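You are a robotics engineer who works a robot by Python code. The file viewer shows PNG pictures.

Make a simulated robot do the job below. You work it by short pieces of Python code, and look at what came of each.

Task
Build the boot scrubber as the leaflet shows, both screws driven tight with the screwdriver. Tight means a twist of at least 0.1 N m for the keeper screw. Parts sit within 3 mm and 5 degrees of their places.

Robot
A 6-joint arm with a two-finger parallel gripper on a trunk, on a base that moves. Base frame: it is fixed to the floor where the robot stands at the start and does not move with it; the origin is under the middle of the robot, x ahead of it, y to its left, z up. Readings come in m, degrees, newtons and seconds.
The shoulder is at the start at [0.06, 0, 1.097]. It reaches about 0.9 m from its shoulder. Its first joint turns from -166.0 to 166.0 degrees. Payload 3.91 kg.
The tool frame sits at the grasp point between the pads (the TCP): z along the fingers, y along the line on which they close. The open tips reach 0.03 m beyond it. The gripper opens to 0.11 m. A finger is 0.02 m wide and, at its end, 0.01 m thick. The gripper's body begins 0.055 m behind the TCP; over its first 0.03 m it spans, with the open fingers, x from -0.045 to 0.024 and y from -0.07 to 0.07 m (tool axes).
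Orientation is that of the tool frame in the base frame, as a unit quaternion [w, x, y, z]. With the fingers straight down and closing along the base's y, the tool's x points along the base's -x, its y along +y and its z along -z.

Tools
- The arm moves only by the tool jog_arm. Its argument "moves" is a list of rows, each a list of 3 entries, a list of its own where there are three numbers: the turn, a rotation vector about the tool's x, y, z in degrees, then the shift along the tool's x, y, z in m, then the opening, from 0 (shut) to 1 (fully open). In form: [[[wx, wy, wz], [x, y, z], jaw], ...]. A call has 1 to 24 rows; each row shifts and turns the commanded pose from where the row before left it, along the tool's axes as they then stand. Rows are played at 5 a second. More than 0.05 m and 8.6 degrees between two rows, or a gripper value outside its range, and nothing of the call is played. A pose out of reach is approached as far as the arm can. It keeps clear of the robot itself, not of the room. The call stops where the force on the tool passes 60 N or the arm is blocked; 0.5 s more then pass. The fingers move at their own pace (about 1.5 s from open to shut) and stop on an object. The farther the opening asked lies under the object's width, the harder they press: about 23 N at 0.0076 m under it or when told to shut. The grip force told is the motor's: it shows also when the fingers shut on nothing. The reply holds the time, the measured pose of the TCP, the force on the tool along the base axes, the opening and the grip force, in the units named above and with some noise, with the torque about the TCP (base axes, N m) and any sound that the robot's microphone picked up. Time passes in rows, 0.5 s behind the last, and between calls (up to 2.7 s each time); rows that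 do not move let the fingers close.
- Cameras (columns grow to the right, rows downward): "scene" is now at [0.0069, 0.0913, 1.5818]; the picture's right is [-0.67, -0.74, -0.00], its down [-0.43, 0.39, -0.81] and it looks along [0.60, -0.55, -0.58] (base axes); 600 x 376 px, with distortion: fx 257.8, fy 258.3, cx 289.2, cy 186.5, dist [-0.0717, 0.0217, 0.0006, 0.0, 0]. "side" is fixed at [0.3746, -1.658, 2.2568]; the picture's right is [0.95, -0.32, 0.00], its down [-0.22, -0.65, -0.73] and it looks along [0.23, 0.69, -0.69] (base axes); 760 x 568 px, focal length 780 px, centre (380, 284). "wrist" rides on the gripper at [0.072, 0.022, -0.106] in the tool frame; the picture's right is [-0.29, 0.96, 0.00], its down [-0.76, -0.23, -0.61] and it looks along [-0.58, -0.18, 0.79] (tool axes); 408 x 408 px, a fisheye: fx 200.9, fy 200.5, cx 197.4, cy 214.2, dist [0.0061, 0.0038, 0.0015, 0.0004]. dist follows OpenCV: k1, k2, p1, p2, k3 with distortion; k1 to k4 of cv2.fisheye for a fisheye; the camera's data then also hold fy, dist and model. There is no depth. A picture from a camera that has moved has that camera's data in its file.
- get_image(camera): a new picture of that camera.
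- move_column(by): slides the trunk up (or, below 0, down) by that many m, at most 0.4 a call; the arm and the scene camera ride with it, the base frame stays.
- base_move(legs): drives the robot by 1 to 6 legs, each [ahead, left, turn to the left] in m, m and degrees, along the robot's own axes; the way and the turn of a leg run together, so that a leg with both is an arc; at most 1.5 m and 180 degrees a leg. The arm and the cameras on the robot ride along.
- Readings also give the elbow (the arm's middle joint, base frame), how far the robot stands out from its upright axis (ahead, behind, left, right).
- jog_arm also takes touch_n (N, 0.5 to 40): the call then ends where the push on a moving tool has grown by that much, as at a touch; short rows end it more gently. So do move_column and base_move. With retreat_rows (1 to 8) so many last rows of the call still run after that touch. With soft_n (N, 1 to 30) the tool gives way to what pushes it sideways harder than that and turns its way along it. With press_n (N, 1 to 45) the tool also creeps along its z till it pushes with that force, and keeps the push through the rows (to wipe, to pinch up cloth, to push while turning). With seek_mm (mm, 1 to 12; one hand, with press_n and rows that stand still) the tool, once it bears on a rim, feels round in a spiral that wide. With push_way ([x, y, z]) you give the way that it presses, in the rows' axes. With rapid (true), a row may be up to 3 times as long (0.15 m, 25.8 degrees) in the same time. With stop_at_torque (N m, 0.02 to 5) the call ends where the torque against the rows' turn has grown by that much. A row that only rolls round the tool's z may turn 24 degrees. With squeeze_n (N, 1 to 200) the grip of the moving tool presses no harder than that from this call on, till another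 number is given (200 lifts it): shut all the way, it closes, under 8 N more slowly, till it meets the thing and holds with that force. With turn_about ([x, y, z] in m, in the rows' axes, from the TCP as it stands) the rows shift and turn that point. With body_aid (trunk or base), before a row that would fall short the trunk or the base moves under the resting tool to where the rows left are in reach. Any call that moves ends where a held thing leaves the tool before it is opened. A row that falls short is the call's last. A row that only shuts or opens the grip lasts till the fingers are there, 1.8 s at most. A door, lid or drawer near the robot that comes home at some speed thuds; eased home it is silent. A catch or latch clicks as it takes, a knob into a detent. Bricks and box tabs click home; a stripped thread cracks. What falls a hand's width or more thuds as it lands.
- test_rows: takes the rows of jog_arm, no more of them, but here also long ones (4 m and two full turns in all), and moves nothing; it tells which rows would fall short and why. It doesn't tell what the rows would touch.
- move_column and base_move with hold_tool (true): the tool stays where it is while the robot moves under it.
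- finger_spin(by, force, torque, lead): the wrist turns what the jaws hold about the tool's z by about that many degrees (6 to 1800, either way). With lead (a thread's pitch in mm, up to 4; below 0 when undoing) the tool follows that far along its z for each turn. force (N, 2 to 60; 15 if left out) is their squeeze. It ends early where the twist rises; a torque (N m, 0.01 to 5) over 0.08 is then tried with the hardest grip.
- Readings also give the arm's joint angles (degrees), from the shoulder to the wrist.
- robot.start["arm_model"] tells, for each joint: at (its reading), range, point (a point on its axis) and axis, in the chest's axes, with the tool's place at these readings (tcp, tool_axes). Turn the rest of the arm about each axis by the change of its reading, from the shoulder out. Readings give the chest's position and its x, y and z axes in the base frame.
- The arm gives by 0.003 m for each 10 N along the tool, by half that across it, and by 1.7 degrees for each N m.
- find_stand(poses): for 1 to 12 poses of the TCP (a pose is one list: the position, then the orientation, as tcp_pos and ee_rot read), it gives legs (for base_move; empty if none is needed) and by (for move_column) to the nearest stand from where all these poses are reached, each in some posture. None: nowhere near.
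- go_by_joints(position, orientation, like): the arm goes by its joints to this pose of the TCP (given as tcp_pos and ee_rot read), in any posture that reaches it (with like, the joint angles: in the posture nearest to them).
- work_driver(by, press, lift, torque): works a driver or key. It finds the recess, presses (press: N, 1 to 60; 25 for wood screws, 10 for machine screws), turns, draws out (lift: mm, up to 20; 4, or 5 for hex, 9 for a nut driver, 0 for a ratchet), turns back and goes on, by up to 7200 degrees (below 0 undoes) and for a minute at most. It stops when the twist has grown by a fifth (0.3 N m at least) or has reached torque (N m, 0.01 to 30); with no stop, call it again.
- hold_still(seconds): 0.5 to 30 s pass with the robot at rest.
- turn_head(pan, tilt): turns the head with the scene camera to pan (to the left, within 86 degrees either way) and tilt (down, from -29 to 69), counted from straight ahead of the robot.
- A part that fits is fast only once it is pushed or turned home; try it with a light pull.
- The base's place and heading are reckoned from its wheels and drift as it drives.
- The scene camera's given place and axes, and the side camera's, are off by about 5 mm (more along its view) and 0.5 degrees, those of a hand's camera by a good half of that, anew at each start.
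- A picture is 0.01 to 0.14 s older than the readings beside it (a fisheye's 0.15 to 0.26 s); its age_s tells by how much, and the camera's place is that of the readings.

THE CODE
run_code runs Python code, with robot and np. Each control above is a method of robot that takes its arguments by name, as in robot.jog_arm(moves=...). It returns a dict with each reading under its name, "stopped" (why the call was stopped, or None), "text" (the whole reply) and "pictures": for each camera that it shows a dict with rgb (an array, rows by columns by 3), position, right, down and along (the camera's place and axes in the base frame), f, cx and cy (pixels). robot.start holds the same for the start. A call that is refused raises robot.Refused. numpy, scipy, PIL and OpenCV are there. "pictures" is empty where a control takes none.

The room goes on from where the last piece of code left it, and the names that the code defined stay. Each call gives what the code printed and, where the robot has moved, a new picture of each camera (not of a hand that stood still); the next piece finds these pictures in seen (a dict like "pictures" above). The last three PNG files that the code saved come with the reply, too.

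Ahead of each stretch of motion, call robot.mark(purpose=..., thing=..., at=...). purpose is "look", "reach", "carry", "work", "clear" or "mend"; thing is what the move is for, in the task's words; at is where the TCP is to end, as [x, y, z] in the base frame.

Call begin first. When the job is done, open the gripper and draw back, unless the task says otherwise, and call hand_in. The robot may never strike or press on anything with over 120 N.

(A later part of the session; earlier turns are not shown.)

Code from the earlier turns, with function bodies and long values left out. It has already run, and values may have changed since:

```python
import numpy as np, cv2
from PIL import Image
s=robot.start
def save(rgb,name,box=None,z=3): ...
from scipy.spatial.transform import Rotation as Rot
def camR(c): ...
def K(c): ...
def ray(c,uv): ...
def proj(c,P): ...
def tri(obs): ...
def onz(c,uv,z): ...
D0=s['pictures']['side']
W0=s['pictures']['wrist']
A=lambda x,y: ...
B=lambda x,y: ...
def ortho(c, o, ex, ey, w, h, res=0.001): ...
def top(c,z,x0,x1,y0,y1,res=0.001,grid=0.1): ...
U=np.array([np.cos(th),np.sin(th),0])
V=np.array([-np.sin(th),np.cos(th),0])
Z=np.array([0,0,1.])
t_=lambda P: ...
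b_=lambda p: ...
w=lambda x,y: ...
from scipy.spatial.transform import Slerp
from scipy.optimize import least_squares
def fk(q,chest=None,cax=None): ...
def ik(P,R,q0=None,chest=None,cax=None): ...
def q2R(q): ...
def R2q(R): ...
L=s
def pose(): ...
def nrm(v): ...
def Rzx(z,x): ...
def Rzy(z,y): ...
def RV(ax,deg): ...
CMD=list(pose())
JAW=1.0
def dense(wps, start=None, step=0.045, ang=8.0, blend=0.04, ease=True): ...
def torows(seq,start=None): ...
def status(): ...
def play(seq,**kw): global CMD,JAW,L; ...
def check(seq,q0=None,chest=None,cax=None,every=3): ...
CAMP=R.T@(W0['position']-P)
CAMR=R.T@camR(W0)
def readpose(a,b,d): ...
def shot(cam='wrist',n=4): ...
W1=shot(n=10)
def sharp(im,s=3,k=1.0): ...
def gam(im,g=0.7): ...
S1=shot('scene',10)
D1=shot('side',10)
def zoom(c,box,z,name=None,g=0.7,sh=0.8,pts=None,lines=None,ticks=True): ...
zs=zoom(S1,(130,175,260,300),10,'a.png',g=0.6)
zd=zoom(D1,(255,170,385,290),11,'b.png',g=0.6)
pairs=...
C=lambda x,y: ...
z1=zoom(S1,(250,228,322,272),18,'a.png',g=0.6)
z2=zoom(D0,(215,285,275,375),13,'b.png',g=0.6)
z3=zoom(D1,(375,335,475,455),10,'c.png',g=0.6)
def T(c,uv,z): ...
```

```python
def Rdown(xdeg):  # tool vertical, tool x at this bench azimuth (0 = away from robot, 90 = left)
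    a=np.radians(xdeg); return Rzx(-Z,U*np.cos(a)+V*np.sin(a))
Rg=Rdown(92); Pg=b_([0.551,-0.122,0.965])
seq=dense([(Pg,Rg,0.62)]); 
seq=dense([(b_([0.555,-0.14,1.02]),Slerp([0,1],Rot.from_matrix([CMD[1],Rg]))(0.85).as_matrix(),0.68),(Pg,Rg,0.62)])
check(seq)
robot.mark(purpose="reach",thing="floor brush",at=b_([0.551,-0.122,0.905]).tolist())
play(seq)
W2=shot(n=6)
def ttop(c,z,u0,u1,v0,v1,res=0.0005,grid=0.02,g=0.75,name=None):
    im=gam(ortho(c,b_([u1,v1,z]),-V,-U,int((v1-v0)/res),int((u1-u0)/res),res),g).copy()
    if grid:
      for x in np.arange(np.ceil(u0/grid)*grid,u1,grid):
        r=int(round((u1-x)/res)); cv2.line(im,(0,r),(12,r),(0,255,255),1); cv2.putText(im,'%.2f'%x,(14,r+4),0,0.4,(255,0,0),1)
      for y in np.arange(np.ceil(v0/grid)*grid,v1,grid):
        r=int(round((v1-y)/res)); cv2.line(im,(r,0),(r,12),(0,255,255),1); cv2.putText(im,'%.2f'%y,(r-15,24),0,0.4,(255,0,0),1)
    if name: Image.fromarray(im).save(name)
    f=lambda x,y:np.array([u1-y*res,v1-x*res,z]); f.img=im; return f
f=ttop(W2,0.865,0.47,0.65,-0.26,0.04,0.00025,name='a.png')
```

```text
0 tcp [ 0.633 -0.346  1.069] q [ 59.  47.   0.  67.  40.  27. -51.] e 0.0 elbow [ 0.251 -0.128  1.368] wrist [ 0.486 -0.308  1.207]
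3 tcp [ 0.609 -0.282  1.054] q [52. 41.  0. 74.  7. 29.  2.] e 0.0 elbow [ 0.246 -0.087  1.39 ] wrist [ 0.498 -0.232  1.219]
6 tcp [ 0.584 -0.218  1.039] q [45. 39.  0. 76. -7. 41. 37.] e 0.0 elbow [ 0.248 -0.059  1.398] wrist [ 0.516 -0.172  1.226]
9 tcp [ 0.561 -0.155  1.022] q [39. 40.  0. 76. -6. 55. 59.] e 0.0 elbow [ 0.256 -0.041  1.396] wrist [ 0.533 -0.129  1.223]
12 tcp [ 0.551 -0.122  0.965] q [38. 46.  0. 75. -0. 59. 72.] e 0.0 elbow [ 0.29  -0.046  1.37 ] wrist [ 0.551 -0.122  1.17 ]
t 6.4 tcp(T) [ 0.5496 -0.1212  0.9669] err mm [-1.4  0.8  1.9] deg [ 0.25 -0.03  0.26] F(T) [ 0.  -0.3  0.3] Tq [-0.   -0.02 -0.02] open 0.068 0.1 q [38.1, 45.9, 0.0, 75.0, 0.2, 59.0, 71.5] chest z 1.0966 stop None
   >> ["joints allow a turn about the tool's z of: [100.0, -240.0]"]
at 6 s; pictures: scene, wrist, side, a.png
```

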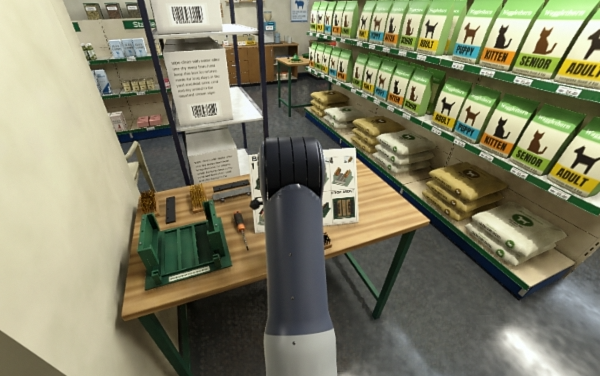

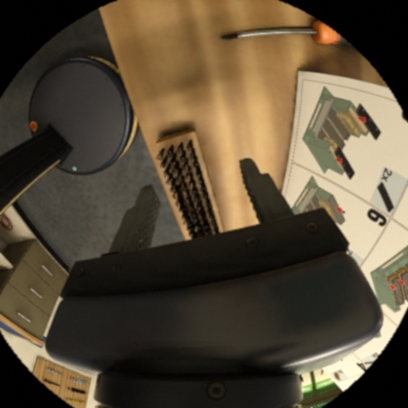

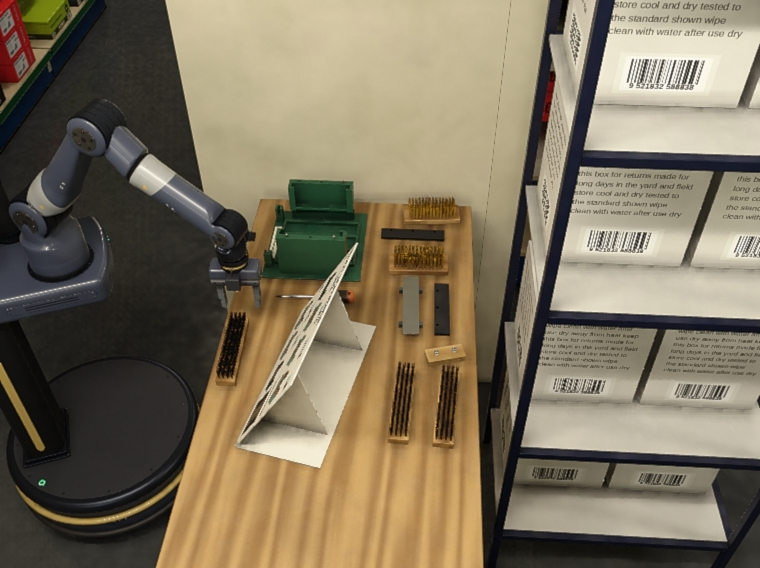

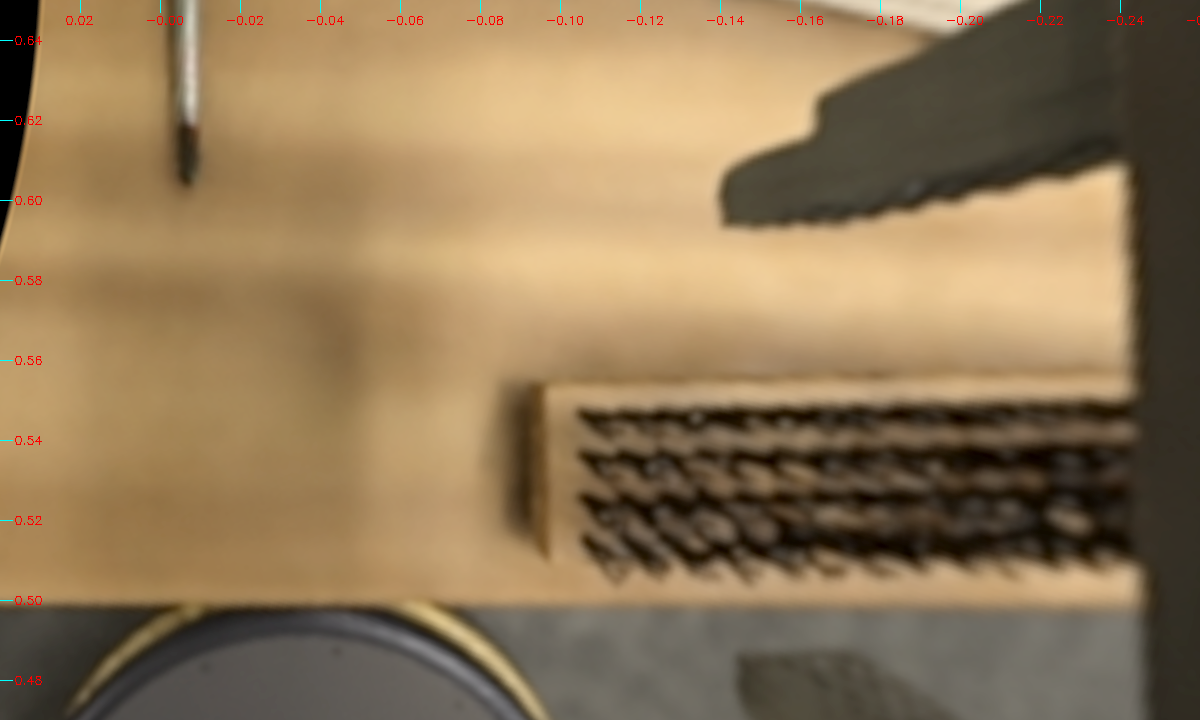

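```python
D2=shot('side',8); S2=shot('scene',8)
d=np.abs(D2['rgb'].astype(int)-D0['rgb']).sum(2).clip(0,255).astype(np.uint8)
save(np.dstack([d]*3),'a.png',(150,150,520,480),3)
z2=zoom(D2,(205,300,265,395),12,'b.png',g=0.6)
W2=shot(n=6)
zw=zoom(W2,(90,100,330,270),6,'c.png',g=0.6)
print(L['text'])
```

```text
time_s: 6.4
tcp_pos: [0.4653, -0.3166, 0.9669]
ee_rot: [-0.001, 0.817, 0.577, 0.002]
contact_force: [-0.1, -0.3, 0.3]
wrist_torque: [-0.01, -0.02, -0.02]
opening: 0.068
gripper_force: 0.1
joint angles: [38.1, 45.9, 0.0, 75.0, 0.2, 59.0, 71.5]
elbow: [0.2475, -0.1481, 1.375]
joints allow a turn about the tool's z of: [100.0, -240.0]
trunk travel left (down, up): [-0.537, 0.053]
robot x, y, heading: [0.0013, -0.0034, 0.1]
stands out: [0.534, 0.296, 0.296, 0.373]
chest position: [0.0004, -0.0005, 1.0966]
chest axes: [[1.0, 0.0, -0.0007], [0.0, 1.0, 0.0004], [0.0007, -0.0004, 1.0]]
head pan, tilt: [-42.4, 35.7]
at 6 s; pictures: a.png, b.png, c.png
```

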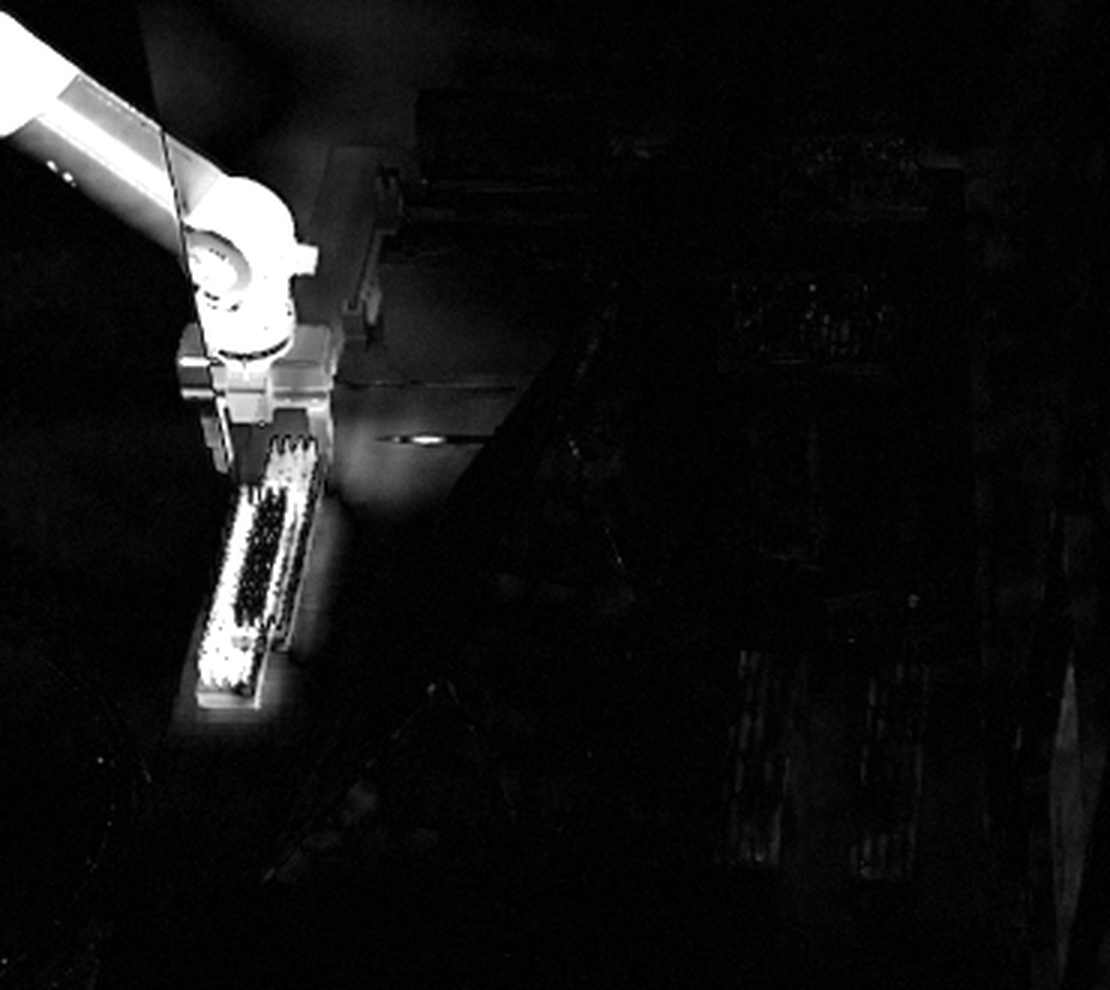

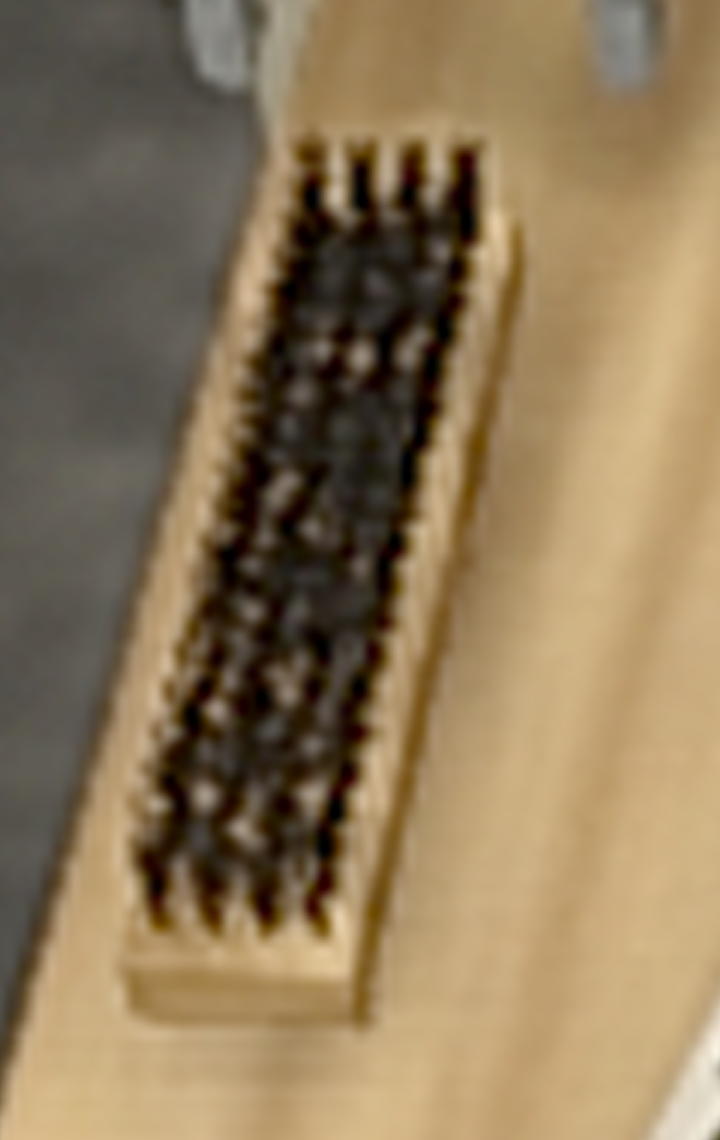

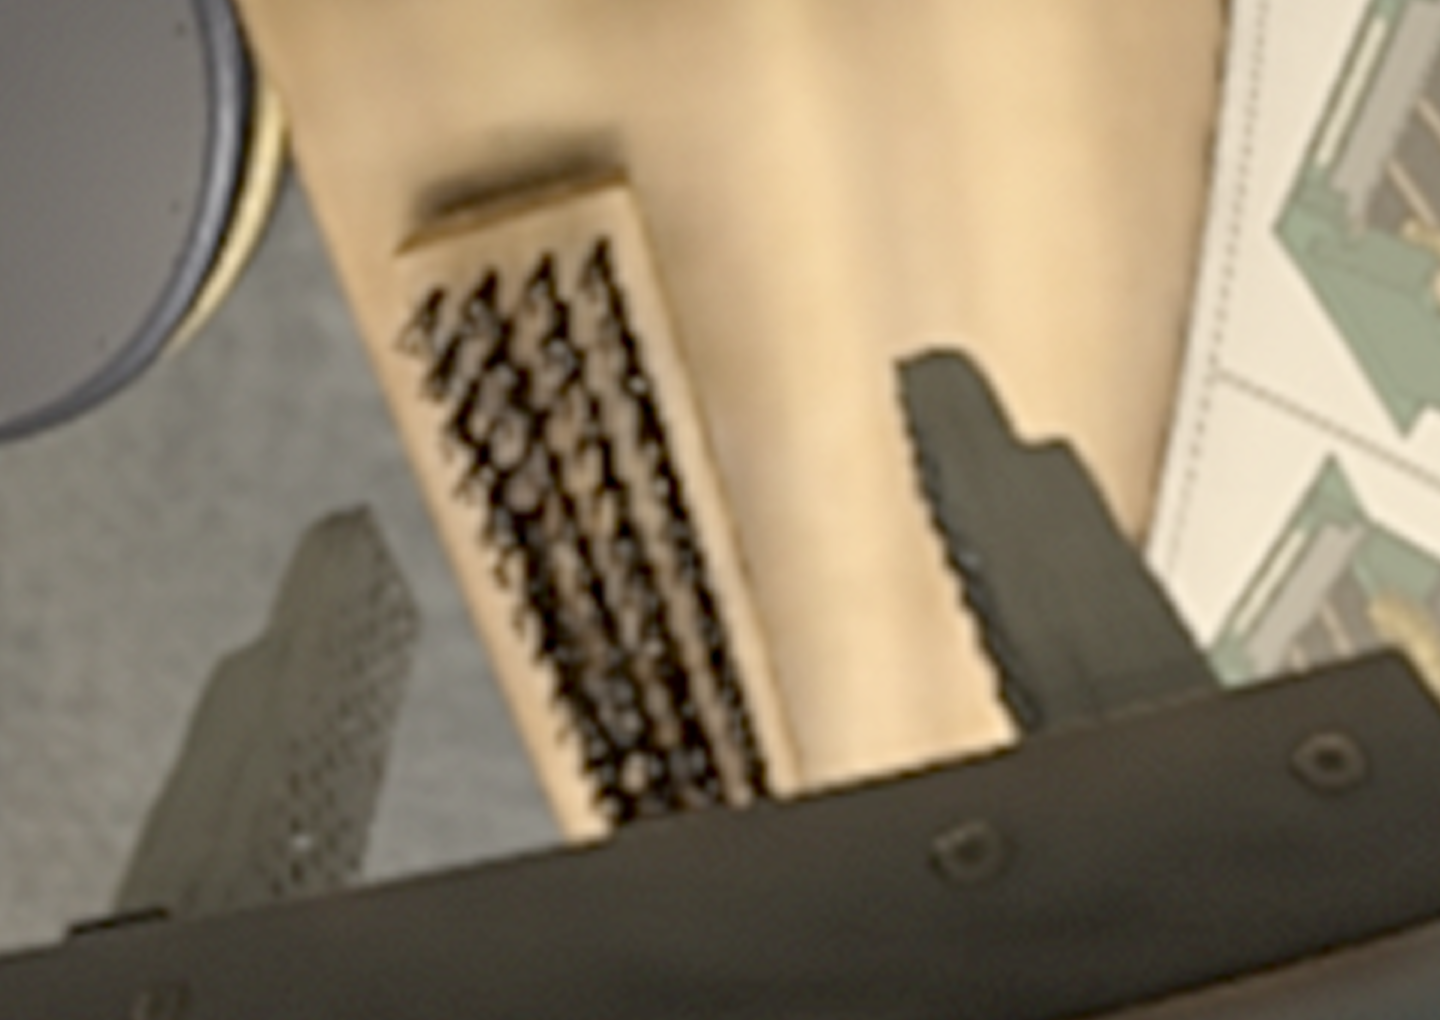

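```python
def shot(cam='wrist',n=6):
    rs=[robot.get_image(camera=cam) for _ in range(n)]
    ps=[r['pictures'][cam] for r in rs]
    c=dict(ps[-1]); c['rgb']=np.mean([p['rgb'] for p in ps],0).round().astype(np.uint8)
    for k in ('position','right','down','along'): c[k]=np.mean([p[k] for p in ps],0)
    if 'tcp_pos' in rs[0]:
        c['P']=np.mean([r['tcp_pos'] for r in rs],0); c['R']=Rot.from_matrix([q2R(r['ee_rot']) for r in rs]).mean().as_matrix(); c['open']=np.mean([r['opening'] for r in rs])
    return c
r=robot.get_image(camera='wrist'); print(r['text'],list(r.keys()))
for i in range(3):
    r=robot.get_image(camera='wrist'); print(r.get('tcp_pos'),r.get('ee_rot'),r['pictures']['wrist']['position'])
W2=shot()
```

```text
taken ['stopped', 'text', 'taken', 'pictures']
None None [ 0.5108 -0.256   1.0754]
None None [ 0.5108 -0.256   1.0754]
None None [ 0.5108 -0.256   1.0754]
at 6 s; pictures: none, as the robot has not moved
```

```python
print(list(L.keys()), L['pictures'].keys())
for r in [s,L]:
    if 'wrist' in r['pictures']:
        c=r['pictures']['wrist']; P=np.array(r['tcp_pos']); R=q2R(r['ee_rot']); print(R.T@(c['position']-P),(R.T@camR(c)).ravel(),c['position'])
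c=W2; P,R=pose(); print(R.T@(c['position']-P),(R.T@camR(c)).ravel(),c['position'])
print(seen['wrist']['position'])
def toolcam(c=None,CP=None,CR=None):
    d=dict(W0 if c is None else c); CR=CAMR if CR is None else CR
    d['position']=CAMP if CP is None else CP; d['right'],d['down'],d['along']=CR.T; return d
tc=toolcam()
obs=[([.01,.034,.03],zw(897,358)),([.01,-.034,.03],zw(366,505)),([-.01,-.034,.03],zw(420,610)),([.01,.0548,.03],w(797,462)),([-.01,.0548,.03],w(803,527)),([.01,-.0548,.03],w(387,576)),([-.01,-.0548,.03],w(416,628))]
for p,uv in obs: print(p,proj(tc,p)-uv, proj(toolcam(CP=np.array([.072,.022,-.106])),p)-uv)
z0=zoom(W0,(70,130,340,270),5.5,'a.png',g=0.6)
```

```text
['stopped', 'text', 'time_s', 'tcp_pos', 'ee_rot', 'contact_force', 'wrist_torque', 'opening', 'gripper_force', 'joint angles', 'elbow', "joints allow a turn about the tool's z of", 'trunk travel left (down, up)', 'robot x, y, heading', 'stands out', 'chest position', 'chest axes', 'head pan, tilt', 'pictures'] dict_keys([])
[ 0.0746  0.0209 -0.1065] [-0.2888 -0.7591 -0.5832  0.9574 -0.2299 -0.1748 -0.0015 -0.6089  0.7932] [ 0.1467 -0.3528  1.2567]
[ 0.0728  0.0227 -0.1082] [-0.2924 -0.7579 -0.5832  0.9563 -0.2325 -0.1773 -0.0012 -0.6094  0.7928] [ 0.5108 -0.256   1.0754]
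[ 0.5108 -0.256   1.0754]
[0.01, 0.034, 0.03] [-0.1964  4.5256] [-2.2484  2.0731]
[0.01, -0.034, 0.03] [3.3025 2.9283] [0.6266 0.9362]
[-0.01, -0.034, 0.03] [3.7167 5.0621] [1.2333 3.3225]
[0.01, 0.0548, 0.03] [0.4955 4.3825] [-1.2222  1.845 ]
[-0.01, 0.0548, 0.03] [1.4033 5.3488] [-0.1108  3.1835]
[0.01, -0.0548, 0.03] [3.1863 2.3092] [0.5026 0.4652]
[-0.01, -0.0548, 0.03] [3.7661 3.4742] [1.2426 1.8466]
at 6 s; pictures: a.png
```

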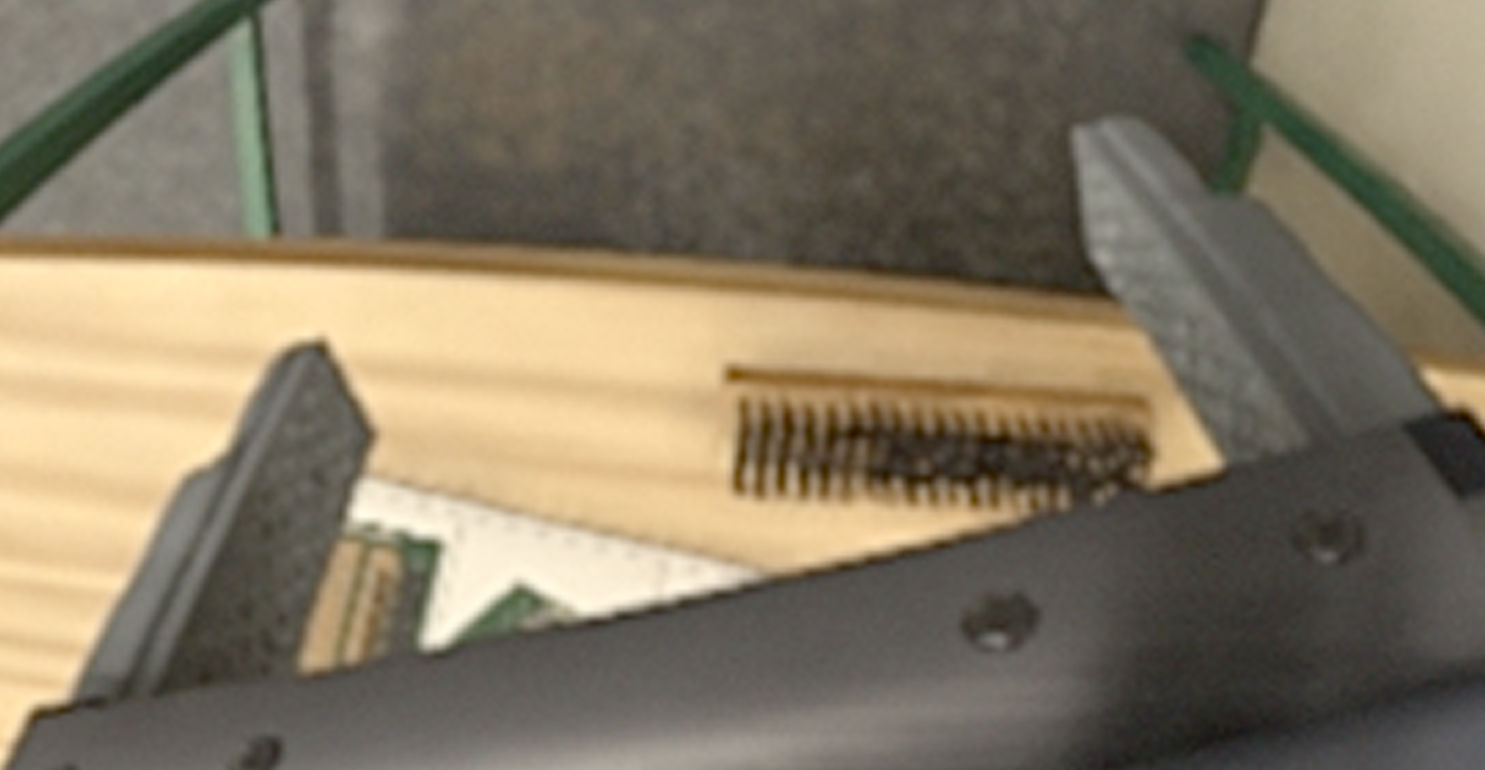

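```python
CAMP=np.array([0.0737,0.0218,-0.1074]); CAMR=Rot.from_matrix([q2R(s['ee_rot']).T@camR(W0),pose()[1].T@camR(W2)]).mean().as_matrix()
obs=[([.01,.034,.03],zw(897,358)),([.01,-.034,.03],zw(366,505)),([-.01,-.034,.03],zw(420,610)),([.01,.0548,.03],z0(1072,127)),([-.01,.0548,.03],z0(1087,255)),([.01,-.0548,.03],z0(325,340)),([-.01,-.0548,.03],z0(374,435))]
def f(x): 
    tc=toolcam(CP=x[:3],CR=CAMR); return np.concatenate([proj(tc,p)-uv for p,uv in obs])
r=least_squares(f,CAMP); print(r.x,r.fun.round(1))
MP=r.x.copy(); MR=CAMR.copy()
def toolpose(c):
    R=camR(c)@CAMR.T; return c['position']-R@CAMP,R
def cal(c):
    c=dict(c); 
    if 'P' not in c: c['P'],c['R']=toolpose(c)
    c['position']=c['P']+c['R']@MP; c['right'],c['down'],c['along']=(c['R']@MR).T; return c
w2=cal(W2); print(t_(w2['P']))
for uv in [(398,255),(628,187),(795,785)]: print(T(w2,zw(*uv),.865),T(W2,zw(*uv),.865))
print(T(D2,z2(125,965),.865),T(D2,z2(358,978),.865),T(D2,z2(512,212),.865))
print(robot.test_rows(moves=[[[0,0,0],[0,0,0],0.62]]))
```

```text
[ 0.0698  0.0214 -0.1047] [-1.6 -0.3  0.  -0.8  0.8  1.9  0.2 -0.   0.6  0.1 -0.8 -1.2  0.9  0.5]
[ 0.5504 -0.122   0.9677]
[ 0.5111 -0.1005  0.865 ] [ 0.5106 -0.0972  0.865 ]
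[ 0.5537 -0.0998  0.865 ] [ 0.5538 -0.0965  0.865 ]
[ 0.5555 -0.2423  0.865 ] [ 0.5555 -0.2408  0.865 ]
[ 0.5199 -0.28    0.865 ] [ 0.5649 -0.2806  0.865 ] [ 0.5574 -0.0778  0.865 ]
{'stopped': None, 'text': 'every row is in reach', 'every row is in reach': '', 'pictures': {}}
at 6 s; pictures: scene, wrist, side
```

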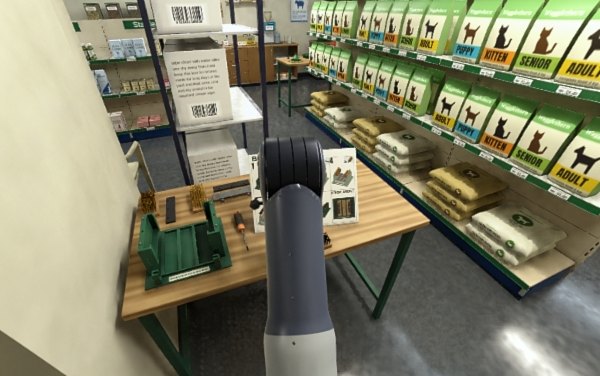

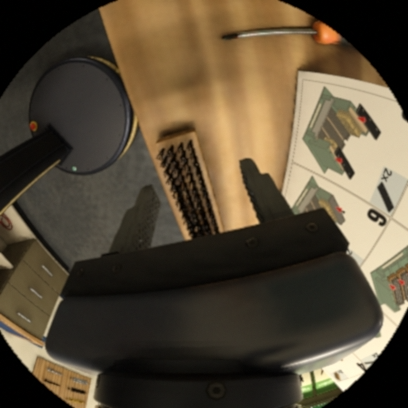

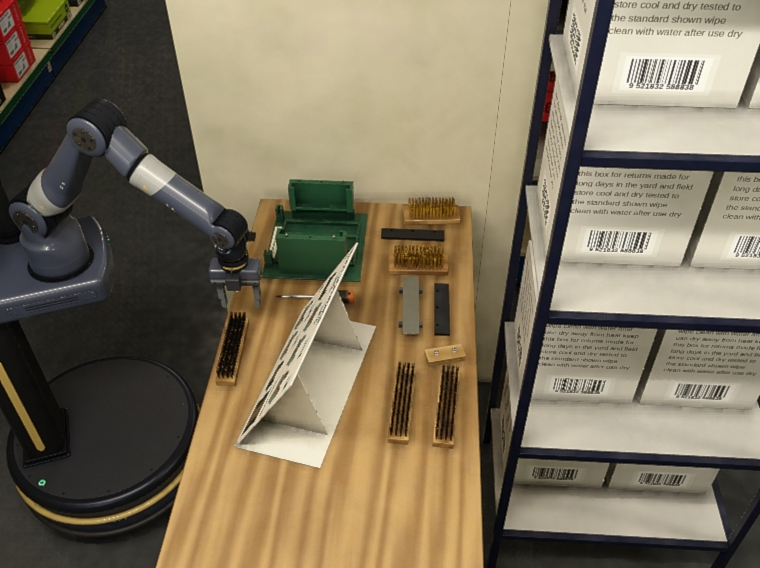

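```python
za=zoom(W1,(50,0,408,240),4,'a.png',g=0.8)
zb=zoom(W2,(200,0,408,300),5,'b.png',g=0.8)
zc=zoom(S1,(225,140,330,265),10,'c.png',g=0.8)
```

```text
at 6 s; pictures: a.png, b.png, c.png
```

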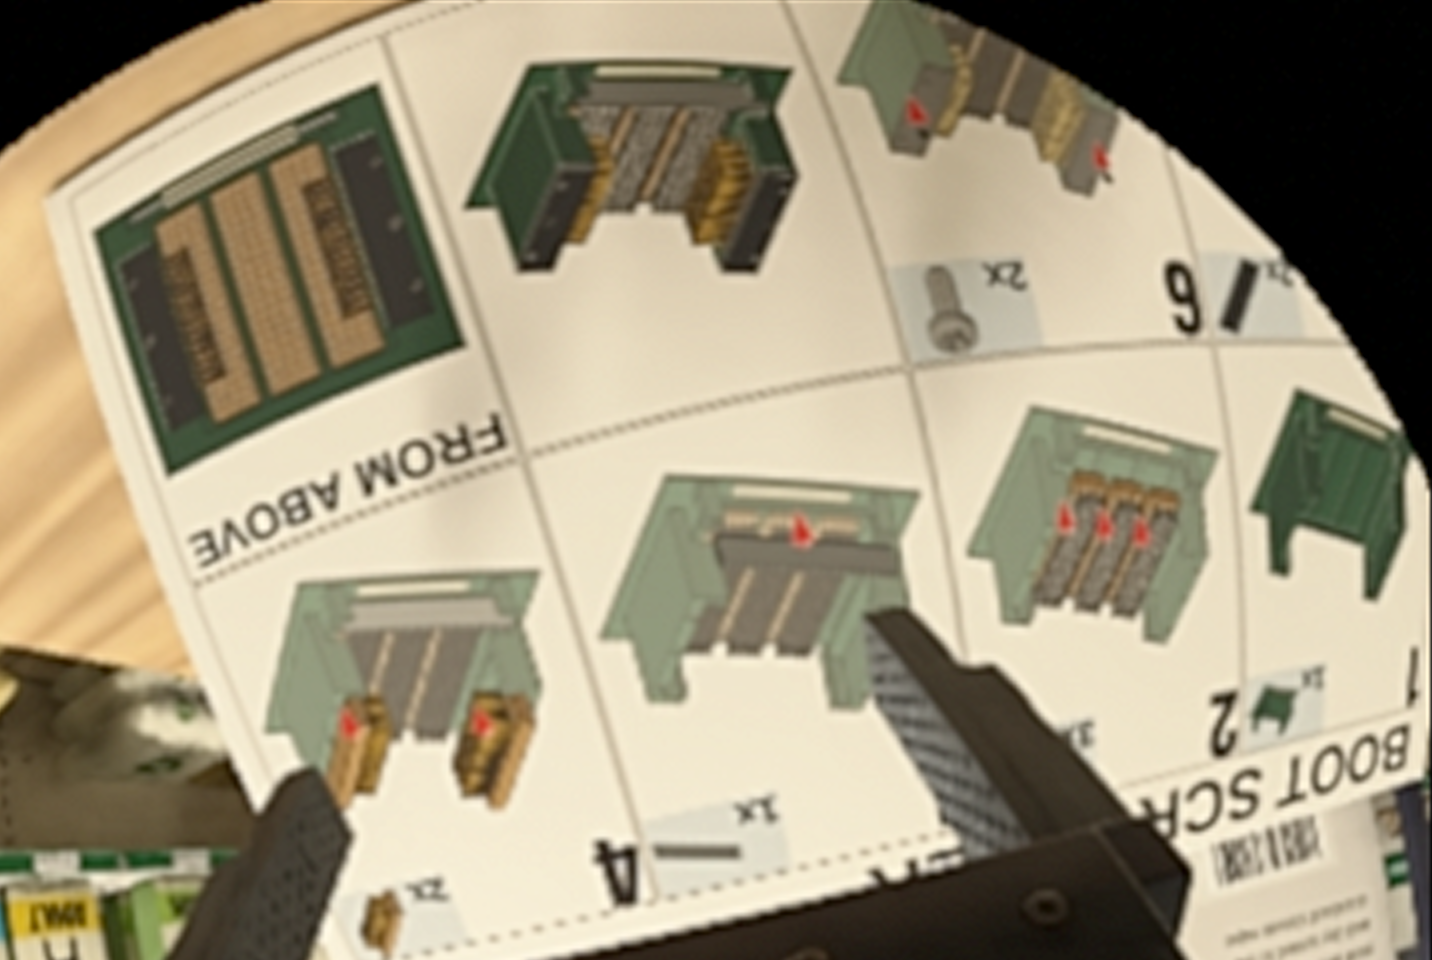

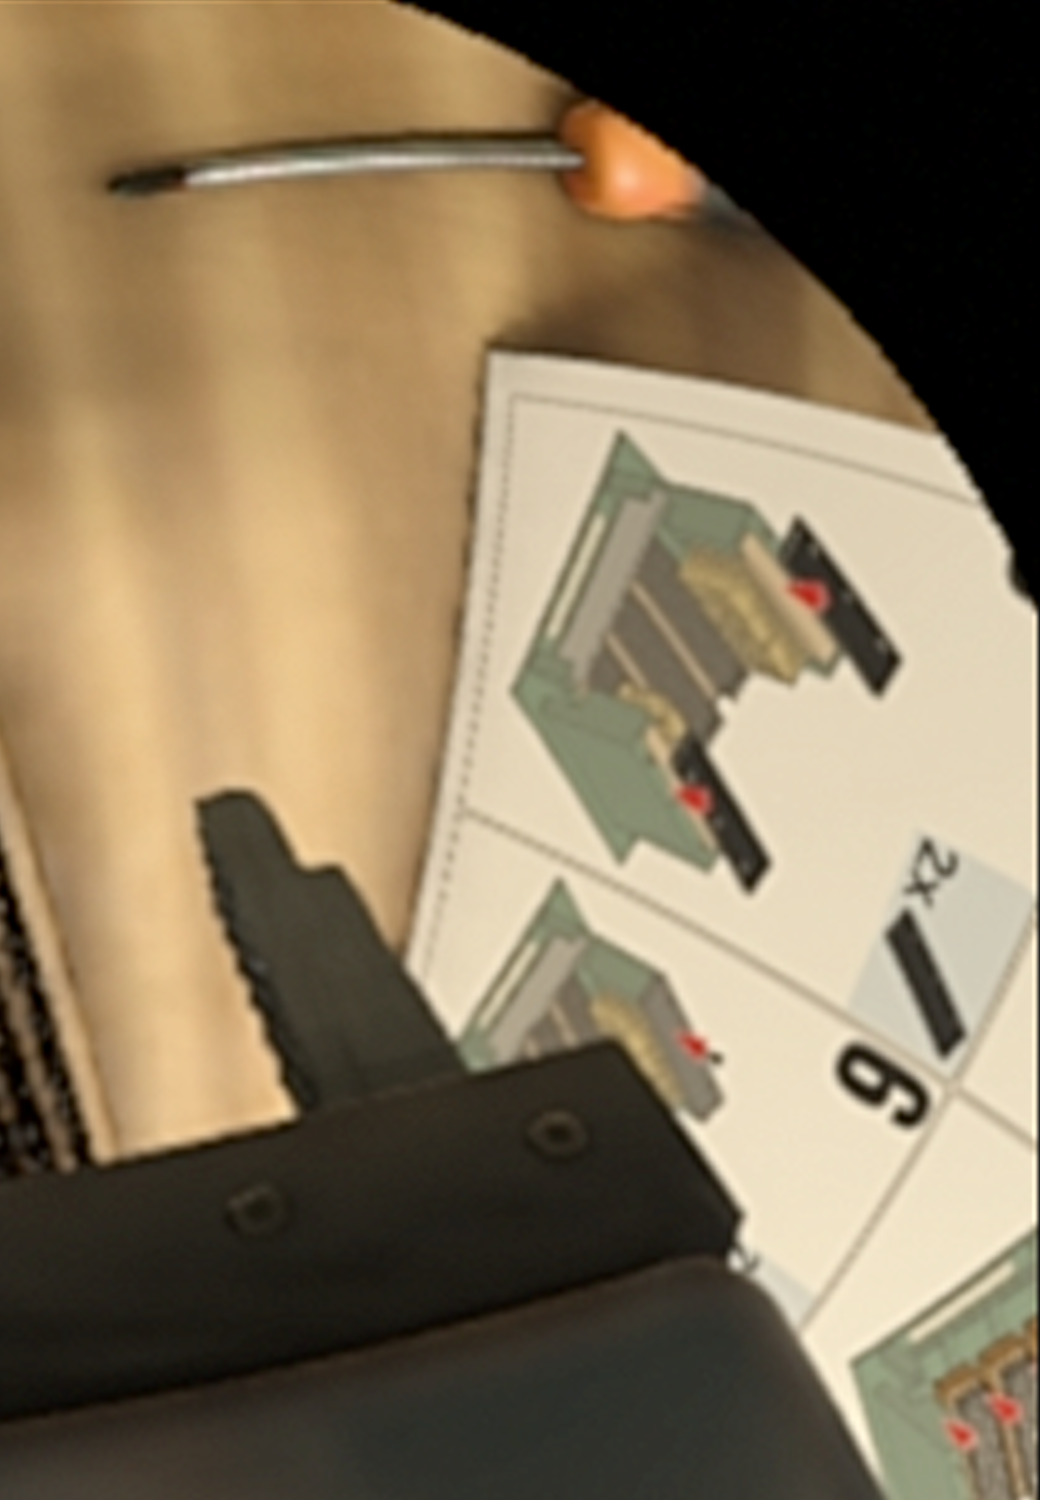

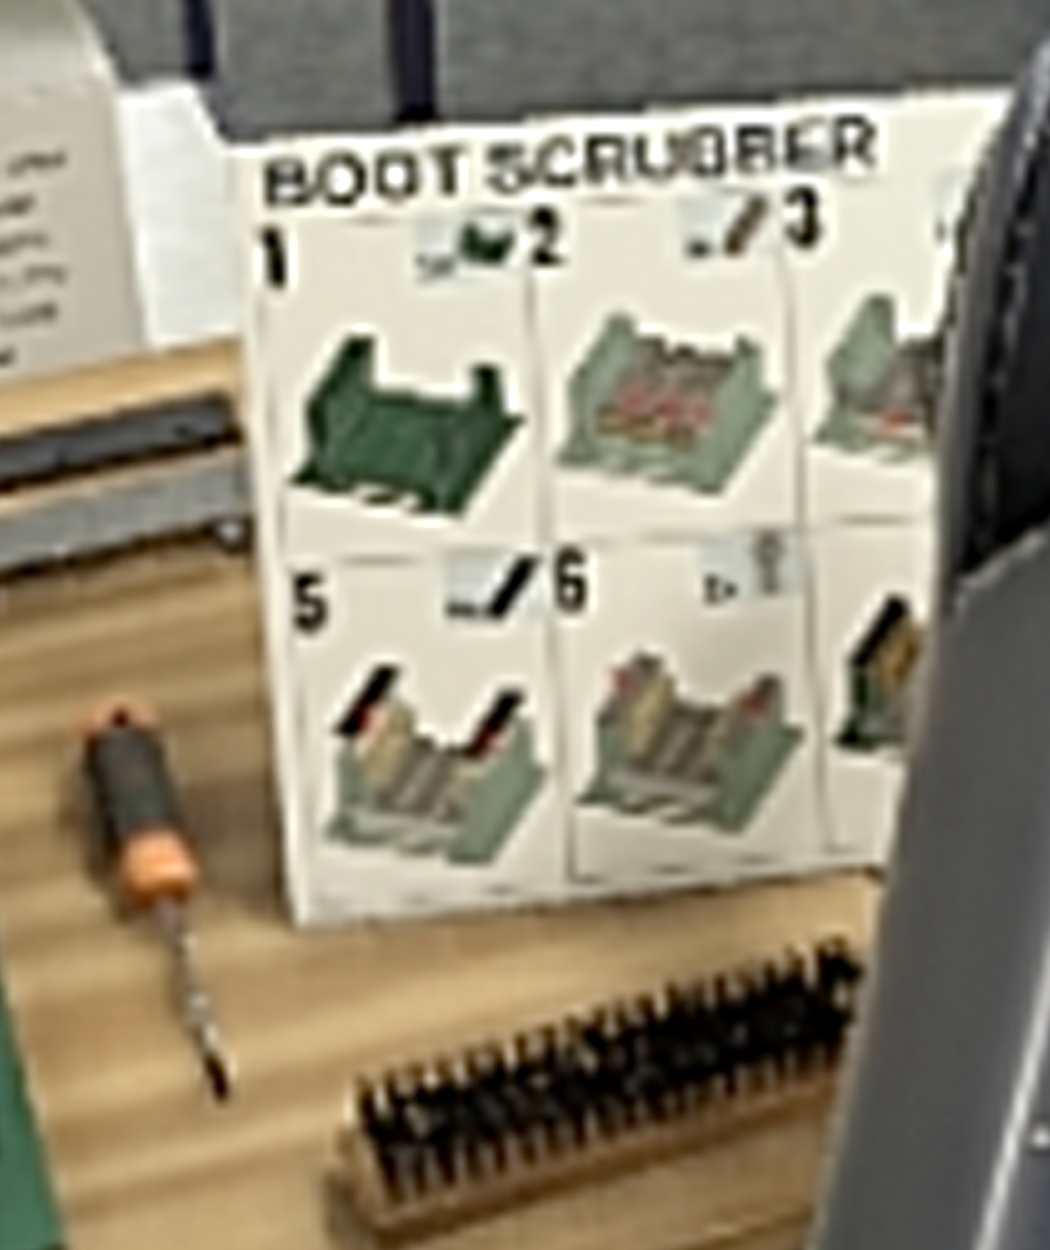

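```python
import scipy.sparse as sp
VIEWS={'W0':W0,'W1':W1,'W2':W2,'S':S1,'D':D1}
OBS={} # name -> list of (view,uv)
def add(n,**kw):
    for k,v in kw.items(): OBS.setdefault(n,[]).append((k,np.array(v,float)))
for n,(a,b) in pairs.items():
    if 'pin' in n or 'hole' in n or 'plate' in n or 'top fo' in n: add(n,S=zs(*a),D=zd(*b))
add('kA h1',S=zs(373,428),D=C(848,360)); add('kA h2',S=zs(373,338),D=C(977,364)); add('kB h1',S=zs(888,132),D=C(1123,722)); add('kB h3',S=zs(1133,82),D=C(1123,929))
add('sd tip',S=zs(1172,745),D=C(152,757),W2=zb(107,187))
add('leaf BL',S=zc(297,926),W2=zb(489,351))
add('leaf BR',W1=za(46,196),D=B(103,1140))
add('leaf TL',W1=za(1424,778),S=zc(220,148),D=C(645,433))
add('x1',W1=za(1212,343),W2=zb(953,1088),S=zc(545,545))
add('x2',W1=za(909,368),S=zc(805,526))
add('p2 FL',W1=za(1218,451),W2=zb(851,1360))
add('p6 arrow',W1=za(1101,160),W2=zb(693,1044))
add('p6 six',W1=za(1186,298),W2=zb(884,1086),S=zc(568,582))
add('k icon',W1=za(1238,297),W2=zb(925,983),S=zc(513,588))
add('p1 FR',W1=za(1299,388),S=zc(457,515))
add('br BL',W2=zw(628,187),D=z2(512,212))
add('br0 FL',W0=z0(1148,408),S=z1(232,668))
add('br0 FR',W0=z0(725,372),D=(215+152/13,285+1050/13))
add('tab FL',W0=w(1150,620),S=A(110,930),D=C(65,176))
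def adj(c,x):
    c=dict(c); R=Rot.from_rotvec(x[3:6]).as_matrix()@camR(c); c['position']=c['position']+x[:3]; c['right'],c['down'],c['along']=R.T; return c
def wadj(c,x,dp=np.zeros(6)):
    c=dict(c); P,R=toolpose(c); R=Rot.from_rotvec(dp[3:]).as_matrix()@R; P=P+dp[:3]
    c['P'],c['R']=P,R; c['position']=P+R@(CAMP+x[:3]); c['right'],c['down'],c['along']=(R@Rot.from_rotvec(x[3:6]).as_matrix()@CAMR).T; return c
FOBS=list(obs)
def BA(verbose=True):
    names=[n for n in OBS if len(OBS[n])>1]
    X0=[tri([(VIEWS[k],uv) for k,uv in OBS[n]])[0] for n in names]
    def cams(x): return {k:(wadj(c,x[0:6]) if k[0]=='W' else adj(c,x[6:12]) if k[0]=='S' else adj(c,x[12:18])) for k,c in VIEWS.items()}
    def f(x):
        cs=cams(x); r=[]
        for i,n in enumerate(names):
            for k,uv in OBS[n]: r.append((proj(cs[k],x[18+3*i:21+3*i])-uv)/0.5)
        tc=toolcam(CP=CAMP+x[:3],CR=Rot.from_rotvec(x[3:6]).as_matrix()@CAMR)
        for p,uv in FOBS: r.append((proj(tc,p)-uv)/1.5)
        r.append(x[:18]/np.r_[[.003]*3,[.005]*3,[.005]*3,[.009]*3,[.005]*3,[.009]*3])
        return np.concatenate(r)
    r=least_squares(f,np.r_[np.zeros(18),np.ravel(X0)],loss='soft_l1',x_scale=1e-3); x=r.x; cs=cams(x)
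    if verbose:
        print('wrist',x[:3]*1e3,np.degrees(x[3:6]),'\nscene',x[6:9]*1e3,np.degrees(x[9:12]),'\nside',x[12:15]*1e3,np.degrees(x[15:18]))
        for i,n in enumerate(names): print(n,t_(x[18+3*i:21+3*i]),[(k,(proj(cs[k],x[18+3*i:21+3*i])-uv).round(1).tolist()) for k,uv in OBS[n]])
    return x,cs
XB,CS=BA()
```

```text
wrist [-0.9597  0.2011 -1.2432] [-0.1198 -0.2339 -0.0595] 
scene [-2.8181 -5.7026 -0.0485] [-0.4001 -0.0234 -0.5361] 
side [-0.4828 -0.0263  0.8767] [-0.253   0.3687  0.0388]
Lpin f [0.634  0.3168 0.9866] [('S', [0.2, 0.2]), ('D', [0.1, -0.3])]
Lhole [0.6932 0.3166 0.9837] [('S', [-0.0, -0.0]), ('D', [-0.0, 0.0])]
Lpin b [0.7534 0.3167 0.9868] [('S', [0.0, 0.0]), ('D', [0.0, -0.0])]
Rpin f [0.6322 0.0836 0.9894] [('S', [0.0, 0.0]), ('D', [0.0, -0.0])]
Rhole [0.6921 0.0829 0.9842] [('S', [0.1, 0.1]), ('D', [0.0, -0.1])]
Rpin b [0.752  0.0819 0.991 ] [('S', [0.1, 0.1]), ('D', [0.1, -0.1])]
L top fo [0.606  0.3224 0.9837] [('S', [0.1, 0.1]), ('D', [0.0, -0.1])]
R top fo [0.6077 0.0767 0.9813] [('S', [-0.3, -0.2]), ('D', [-0.2, 0.3])]
plate FR [0.5585 0.0614 0.8587] [('S', [-0.0, -0.0]), ('D', [-0.0, 0.0])]
plate BR [0.8163 0.0592 0.8597] [('S', [-0.3, -0.2]), ('D', [-0.1, 0.2])]
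kA h1 [0.8876 0.2687 0.8605] [('S', [-0.2, -0.2]), ('D', [-0.1, 0.1])]
kA h2 [0.9475 0.2683 0.8613] [('S', [-0.1, -0.1]), ('D', [-0.0, 0.1])]
kB h1 [1.0168 0.0329 0.8632] [('S', [0.1, 0.1]), ('D', [0.0, -0.0])]
kB h3 [ 1.0177 -0.0866  0.8619] [('S', [0.1, 0.1]), ('D', [0.0, -0.1])]
sd tip [ 0.6055 -0.0069  0.859 ] [('S', [0.5, -0.0]), ('D', [0.0, 0.1]), ('W2', [-0.0, -0.1])]
leaf BL [ 0.6804 -0.0517  0.8575] [('S', [-0.4, -0.0]), ('W2', [-0.0, 0.1])]
leaf BR [ 0.5911 -0.4592  0.8589] [('W1', [0.1, 0.0]), ('D', [-0.3, 0.1])]
leaf TL [ 0.8281 -0.0829  1.1169] [('W1', [-0.0, -0.1]), ('S', [0.2, -0.1]), ('D', [-0.0, -0.1])]
x1 [ 0.726  -0.1745  0.9758] [('W1', [0.0, 0.3]), ('W2', [-0.1, -0.1]), ('S', [0.3, 0.2])]
x2 [ 0.7014 -0.2725  0.9769] [('W1', [0.0, 0.0]), ('S', [-0.0, 0.1])]
p2 FL [ 0.6887 -0.203   1.0072] [('W1', [-0.1, -16.2]), ('W2', [0.8, 0.4])]
p6 arrow [ 0.6935 -0.1924  0.9276] [('W1', [-0.0, -0.4]), ('W2', [0.4, 0.1])]
p6 six [ 0.717  -0.1803  0.9649] [('W1', [0.1, 0.4]), ('W2', [-0.4, -0.2]), ('S', [0.2, -0.2])]
k icon [ 0.7228 -0.1584  0.9629] [('W1', [-0.0, -0.1]), ('W2', [0.1, 0.1]), ('S', [-0.1, -0.0])]
p1 FR [ 0.7396 -0.1424  0.9883] [('W1', [-0.0, 0.1]), ('S', [-0.0, 0.4])]
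br BL [ 0.5546 -0.0974  0.8703] [('W2', [-0.1, 0.1]), ('D', [0.5, -0.0])]
br0 FL [ 0.5247 -0.0393  0.8566] [('W0', [-0.0, -0.4]), ('S', [-0.2, -0.6])]
br0 FR [ 0.5274 -0.238   0.8528] [('W0', [-0.1, -0.1]), ('D', [0.1, -0.1])]
tab FL [0.4964 0.4029 0.8484] [('W0', [-0.1, 0.8]), ('S', [-0.0, 0.2]), ('D', [-0.2, 0.1])]
at 6 s; pictures: none, as the robot has not moved
```

```python
OBS['p2 FL'][0]=('W1',np.array(za(1031,406)))
XB,CS=BA(False); print(XB[:3]*1e3,np.degrees(XB[3:6]))
def cal(c,kind='W'): return wadj(c,XB[:6]) if kind=='W' else adj(c,XB[12:18])
w2=cal(W2); d2=cal(D2,'D')
for uv in [(398,255),(628,187),(795,785)]: print(T(w2,zw(*uv),.870))
print(T(d2,z2(125,965),.87),T(d2,z2(358,978),.87),T(d2,z2(512,212),.87))
Rg=Rdown(91.5)
seq=dense([(b_([0.535,-0.197,0.955]),Rg,0.6,0.02),(b_([0.535,-0.197,0.914]),Rg,0.55)],step=0.035)
robot.mark(purpose="reach",thing="floor brush",at=b_([0.535,-0.197,0.914]).tolist())
play(seq)
W3=shot(); w3=cal(W3); print(t_(w3['P']))
f=ttop(w3,0.870,0.47,0.60,-0.31,-0.06,0.0002,name='a.png')
```

```text
[-1.864  -0.2004 -0.9711] [-0.2349 -0.0253 -0.076 ]
[ 0.5126 -0.0982  0.87  ]
[ 0.5548 -0.0975  0.87  ]
[ 0.5568 -0.2391  0.87  ]
[ 0.516  -0.2979  0.87  ] [ 0.5608 -0.2985  0.87  ] [ 0.5535 -0.0983  0.87  ]
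t 8.1 tcp(T) [ 0.5346 -0.1958  0.9164] err mm [-0.4  1.2  2.4] deg [0.32 0.07 0.51] F(T) [-0.6 -0.3 -0.8] Tq [0.02 0.01 0.  ] open 0.0602 0.1 q [46.4, 52.5, 0.0, 73.2, 0.4, 54.4, 63.3] chest z 1.0966 stop None
   >> ["joints allow a turn about the tool's z of: [100.0, -230.0]"]
[ 0.5354 -0.1983  0.9149]
at 8 s; pictures: scene, wrist, side, a.png
```

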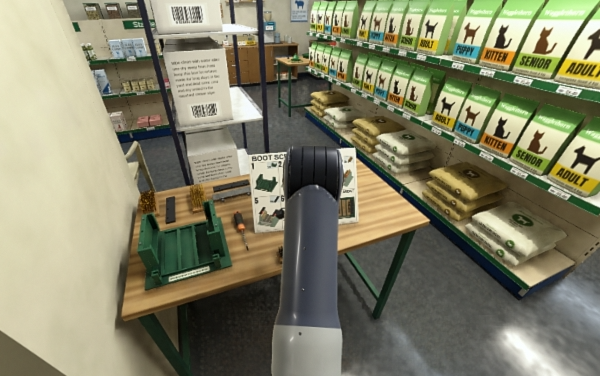

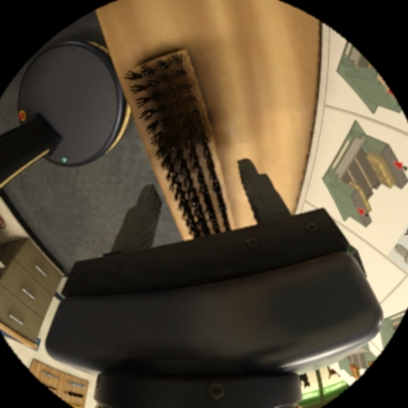

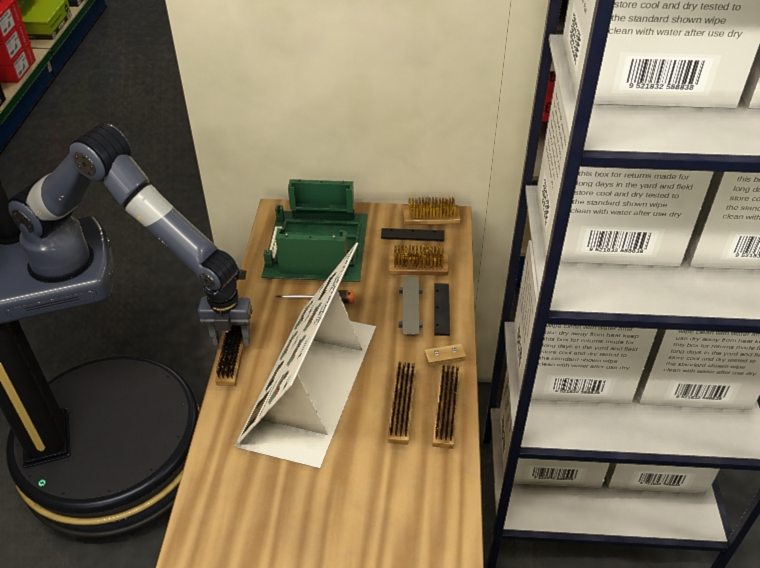

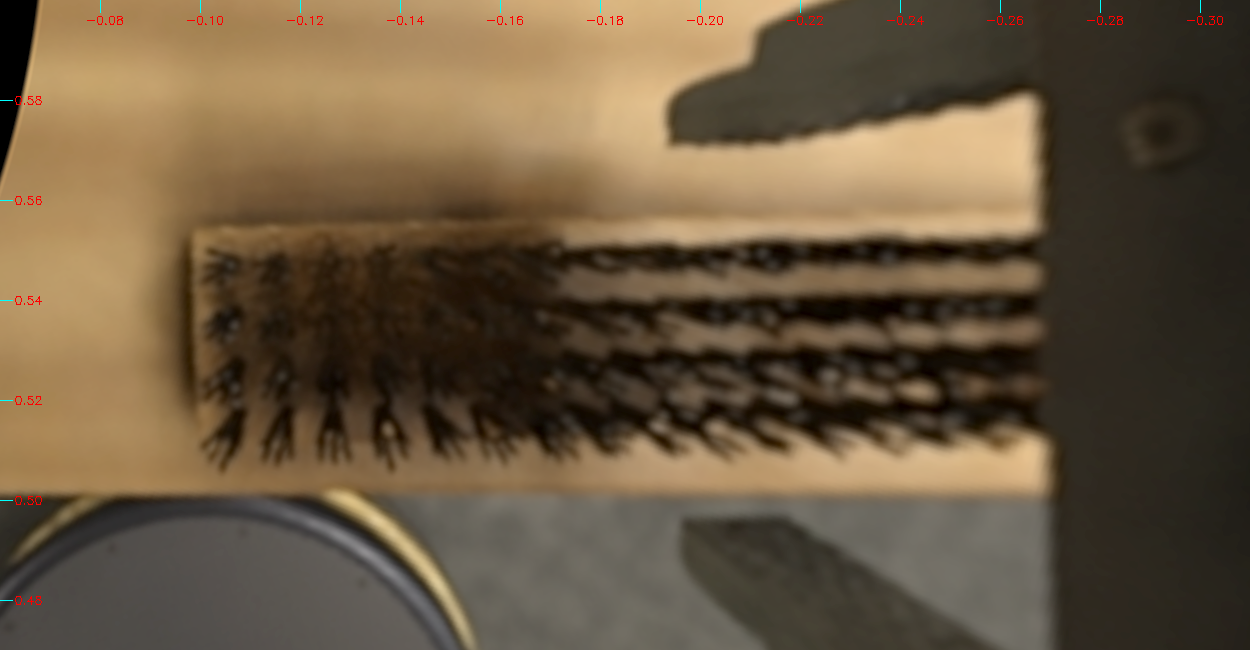

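```python
def grip(j,n=1,**kw):
    global L,JAW
    L=robot.jog_arm(moves=[[[0,0,0],[0,0,0],j]]*n,**kw); JAW=j; status()
grip(0.0)
```

```text
t 9.4 tcp(T) [ 0.5343 -0.196   0.9168] err mm [-0.7  1.   2.8] deg [ 0.25 -0.03  0.51] F(T) [-0.4 -0.7 -0.4] Tq [-0.03 -0.    0.  ] open 0.0385 22.3 q [46.5, 52.4, 0.0, 73.4, 0.3, 54.2, 63.2] chest z 1.0966 stop None
   >> ['mean force: [-0.05, -0.17, -0.11]', "joints allow a turn about the tool's z of: [100.0, -230.0]"]
at 9 s; pictures: scene, wrist, side
```

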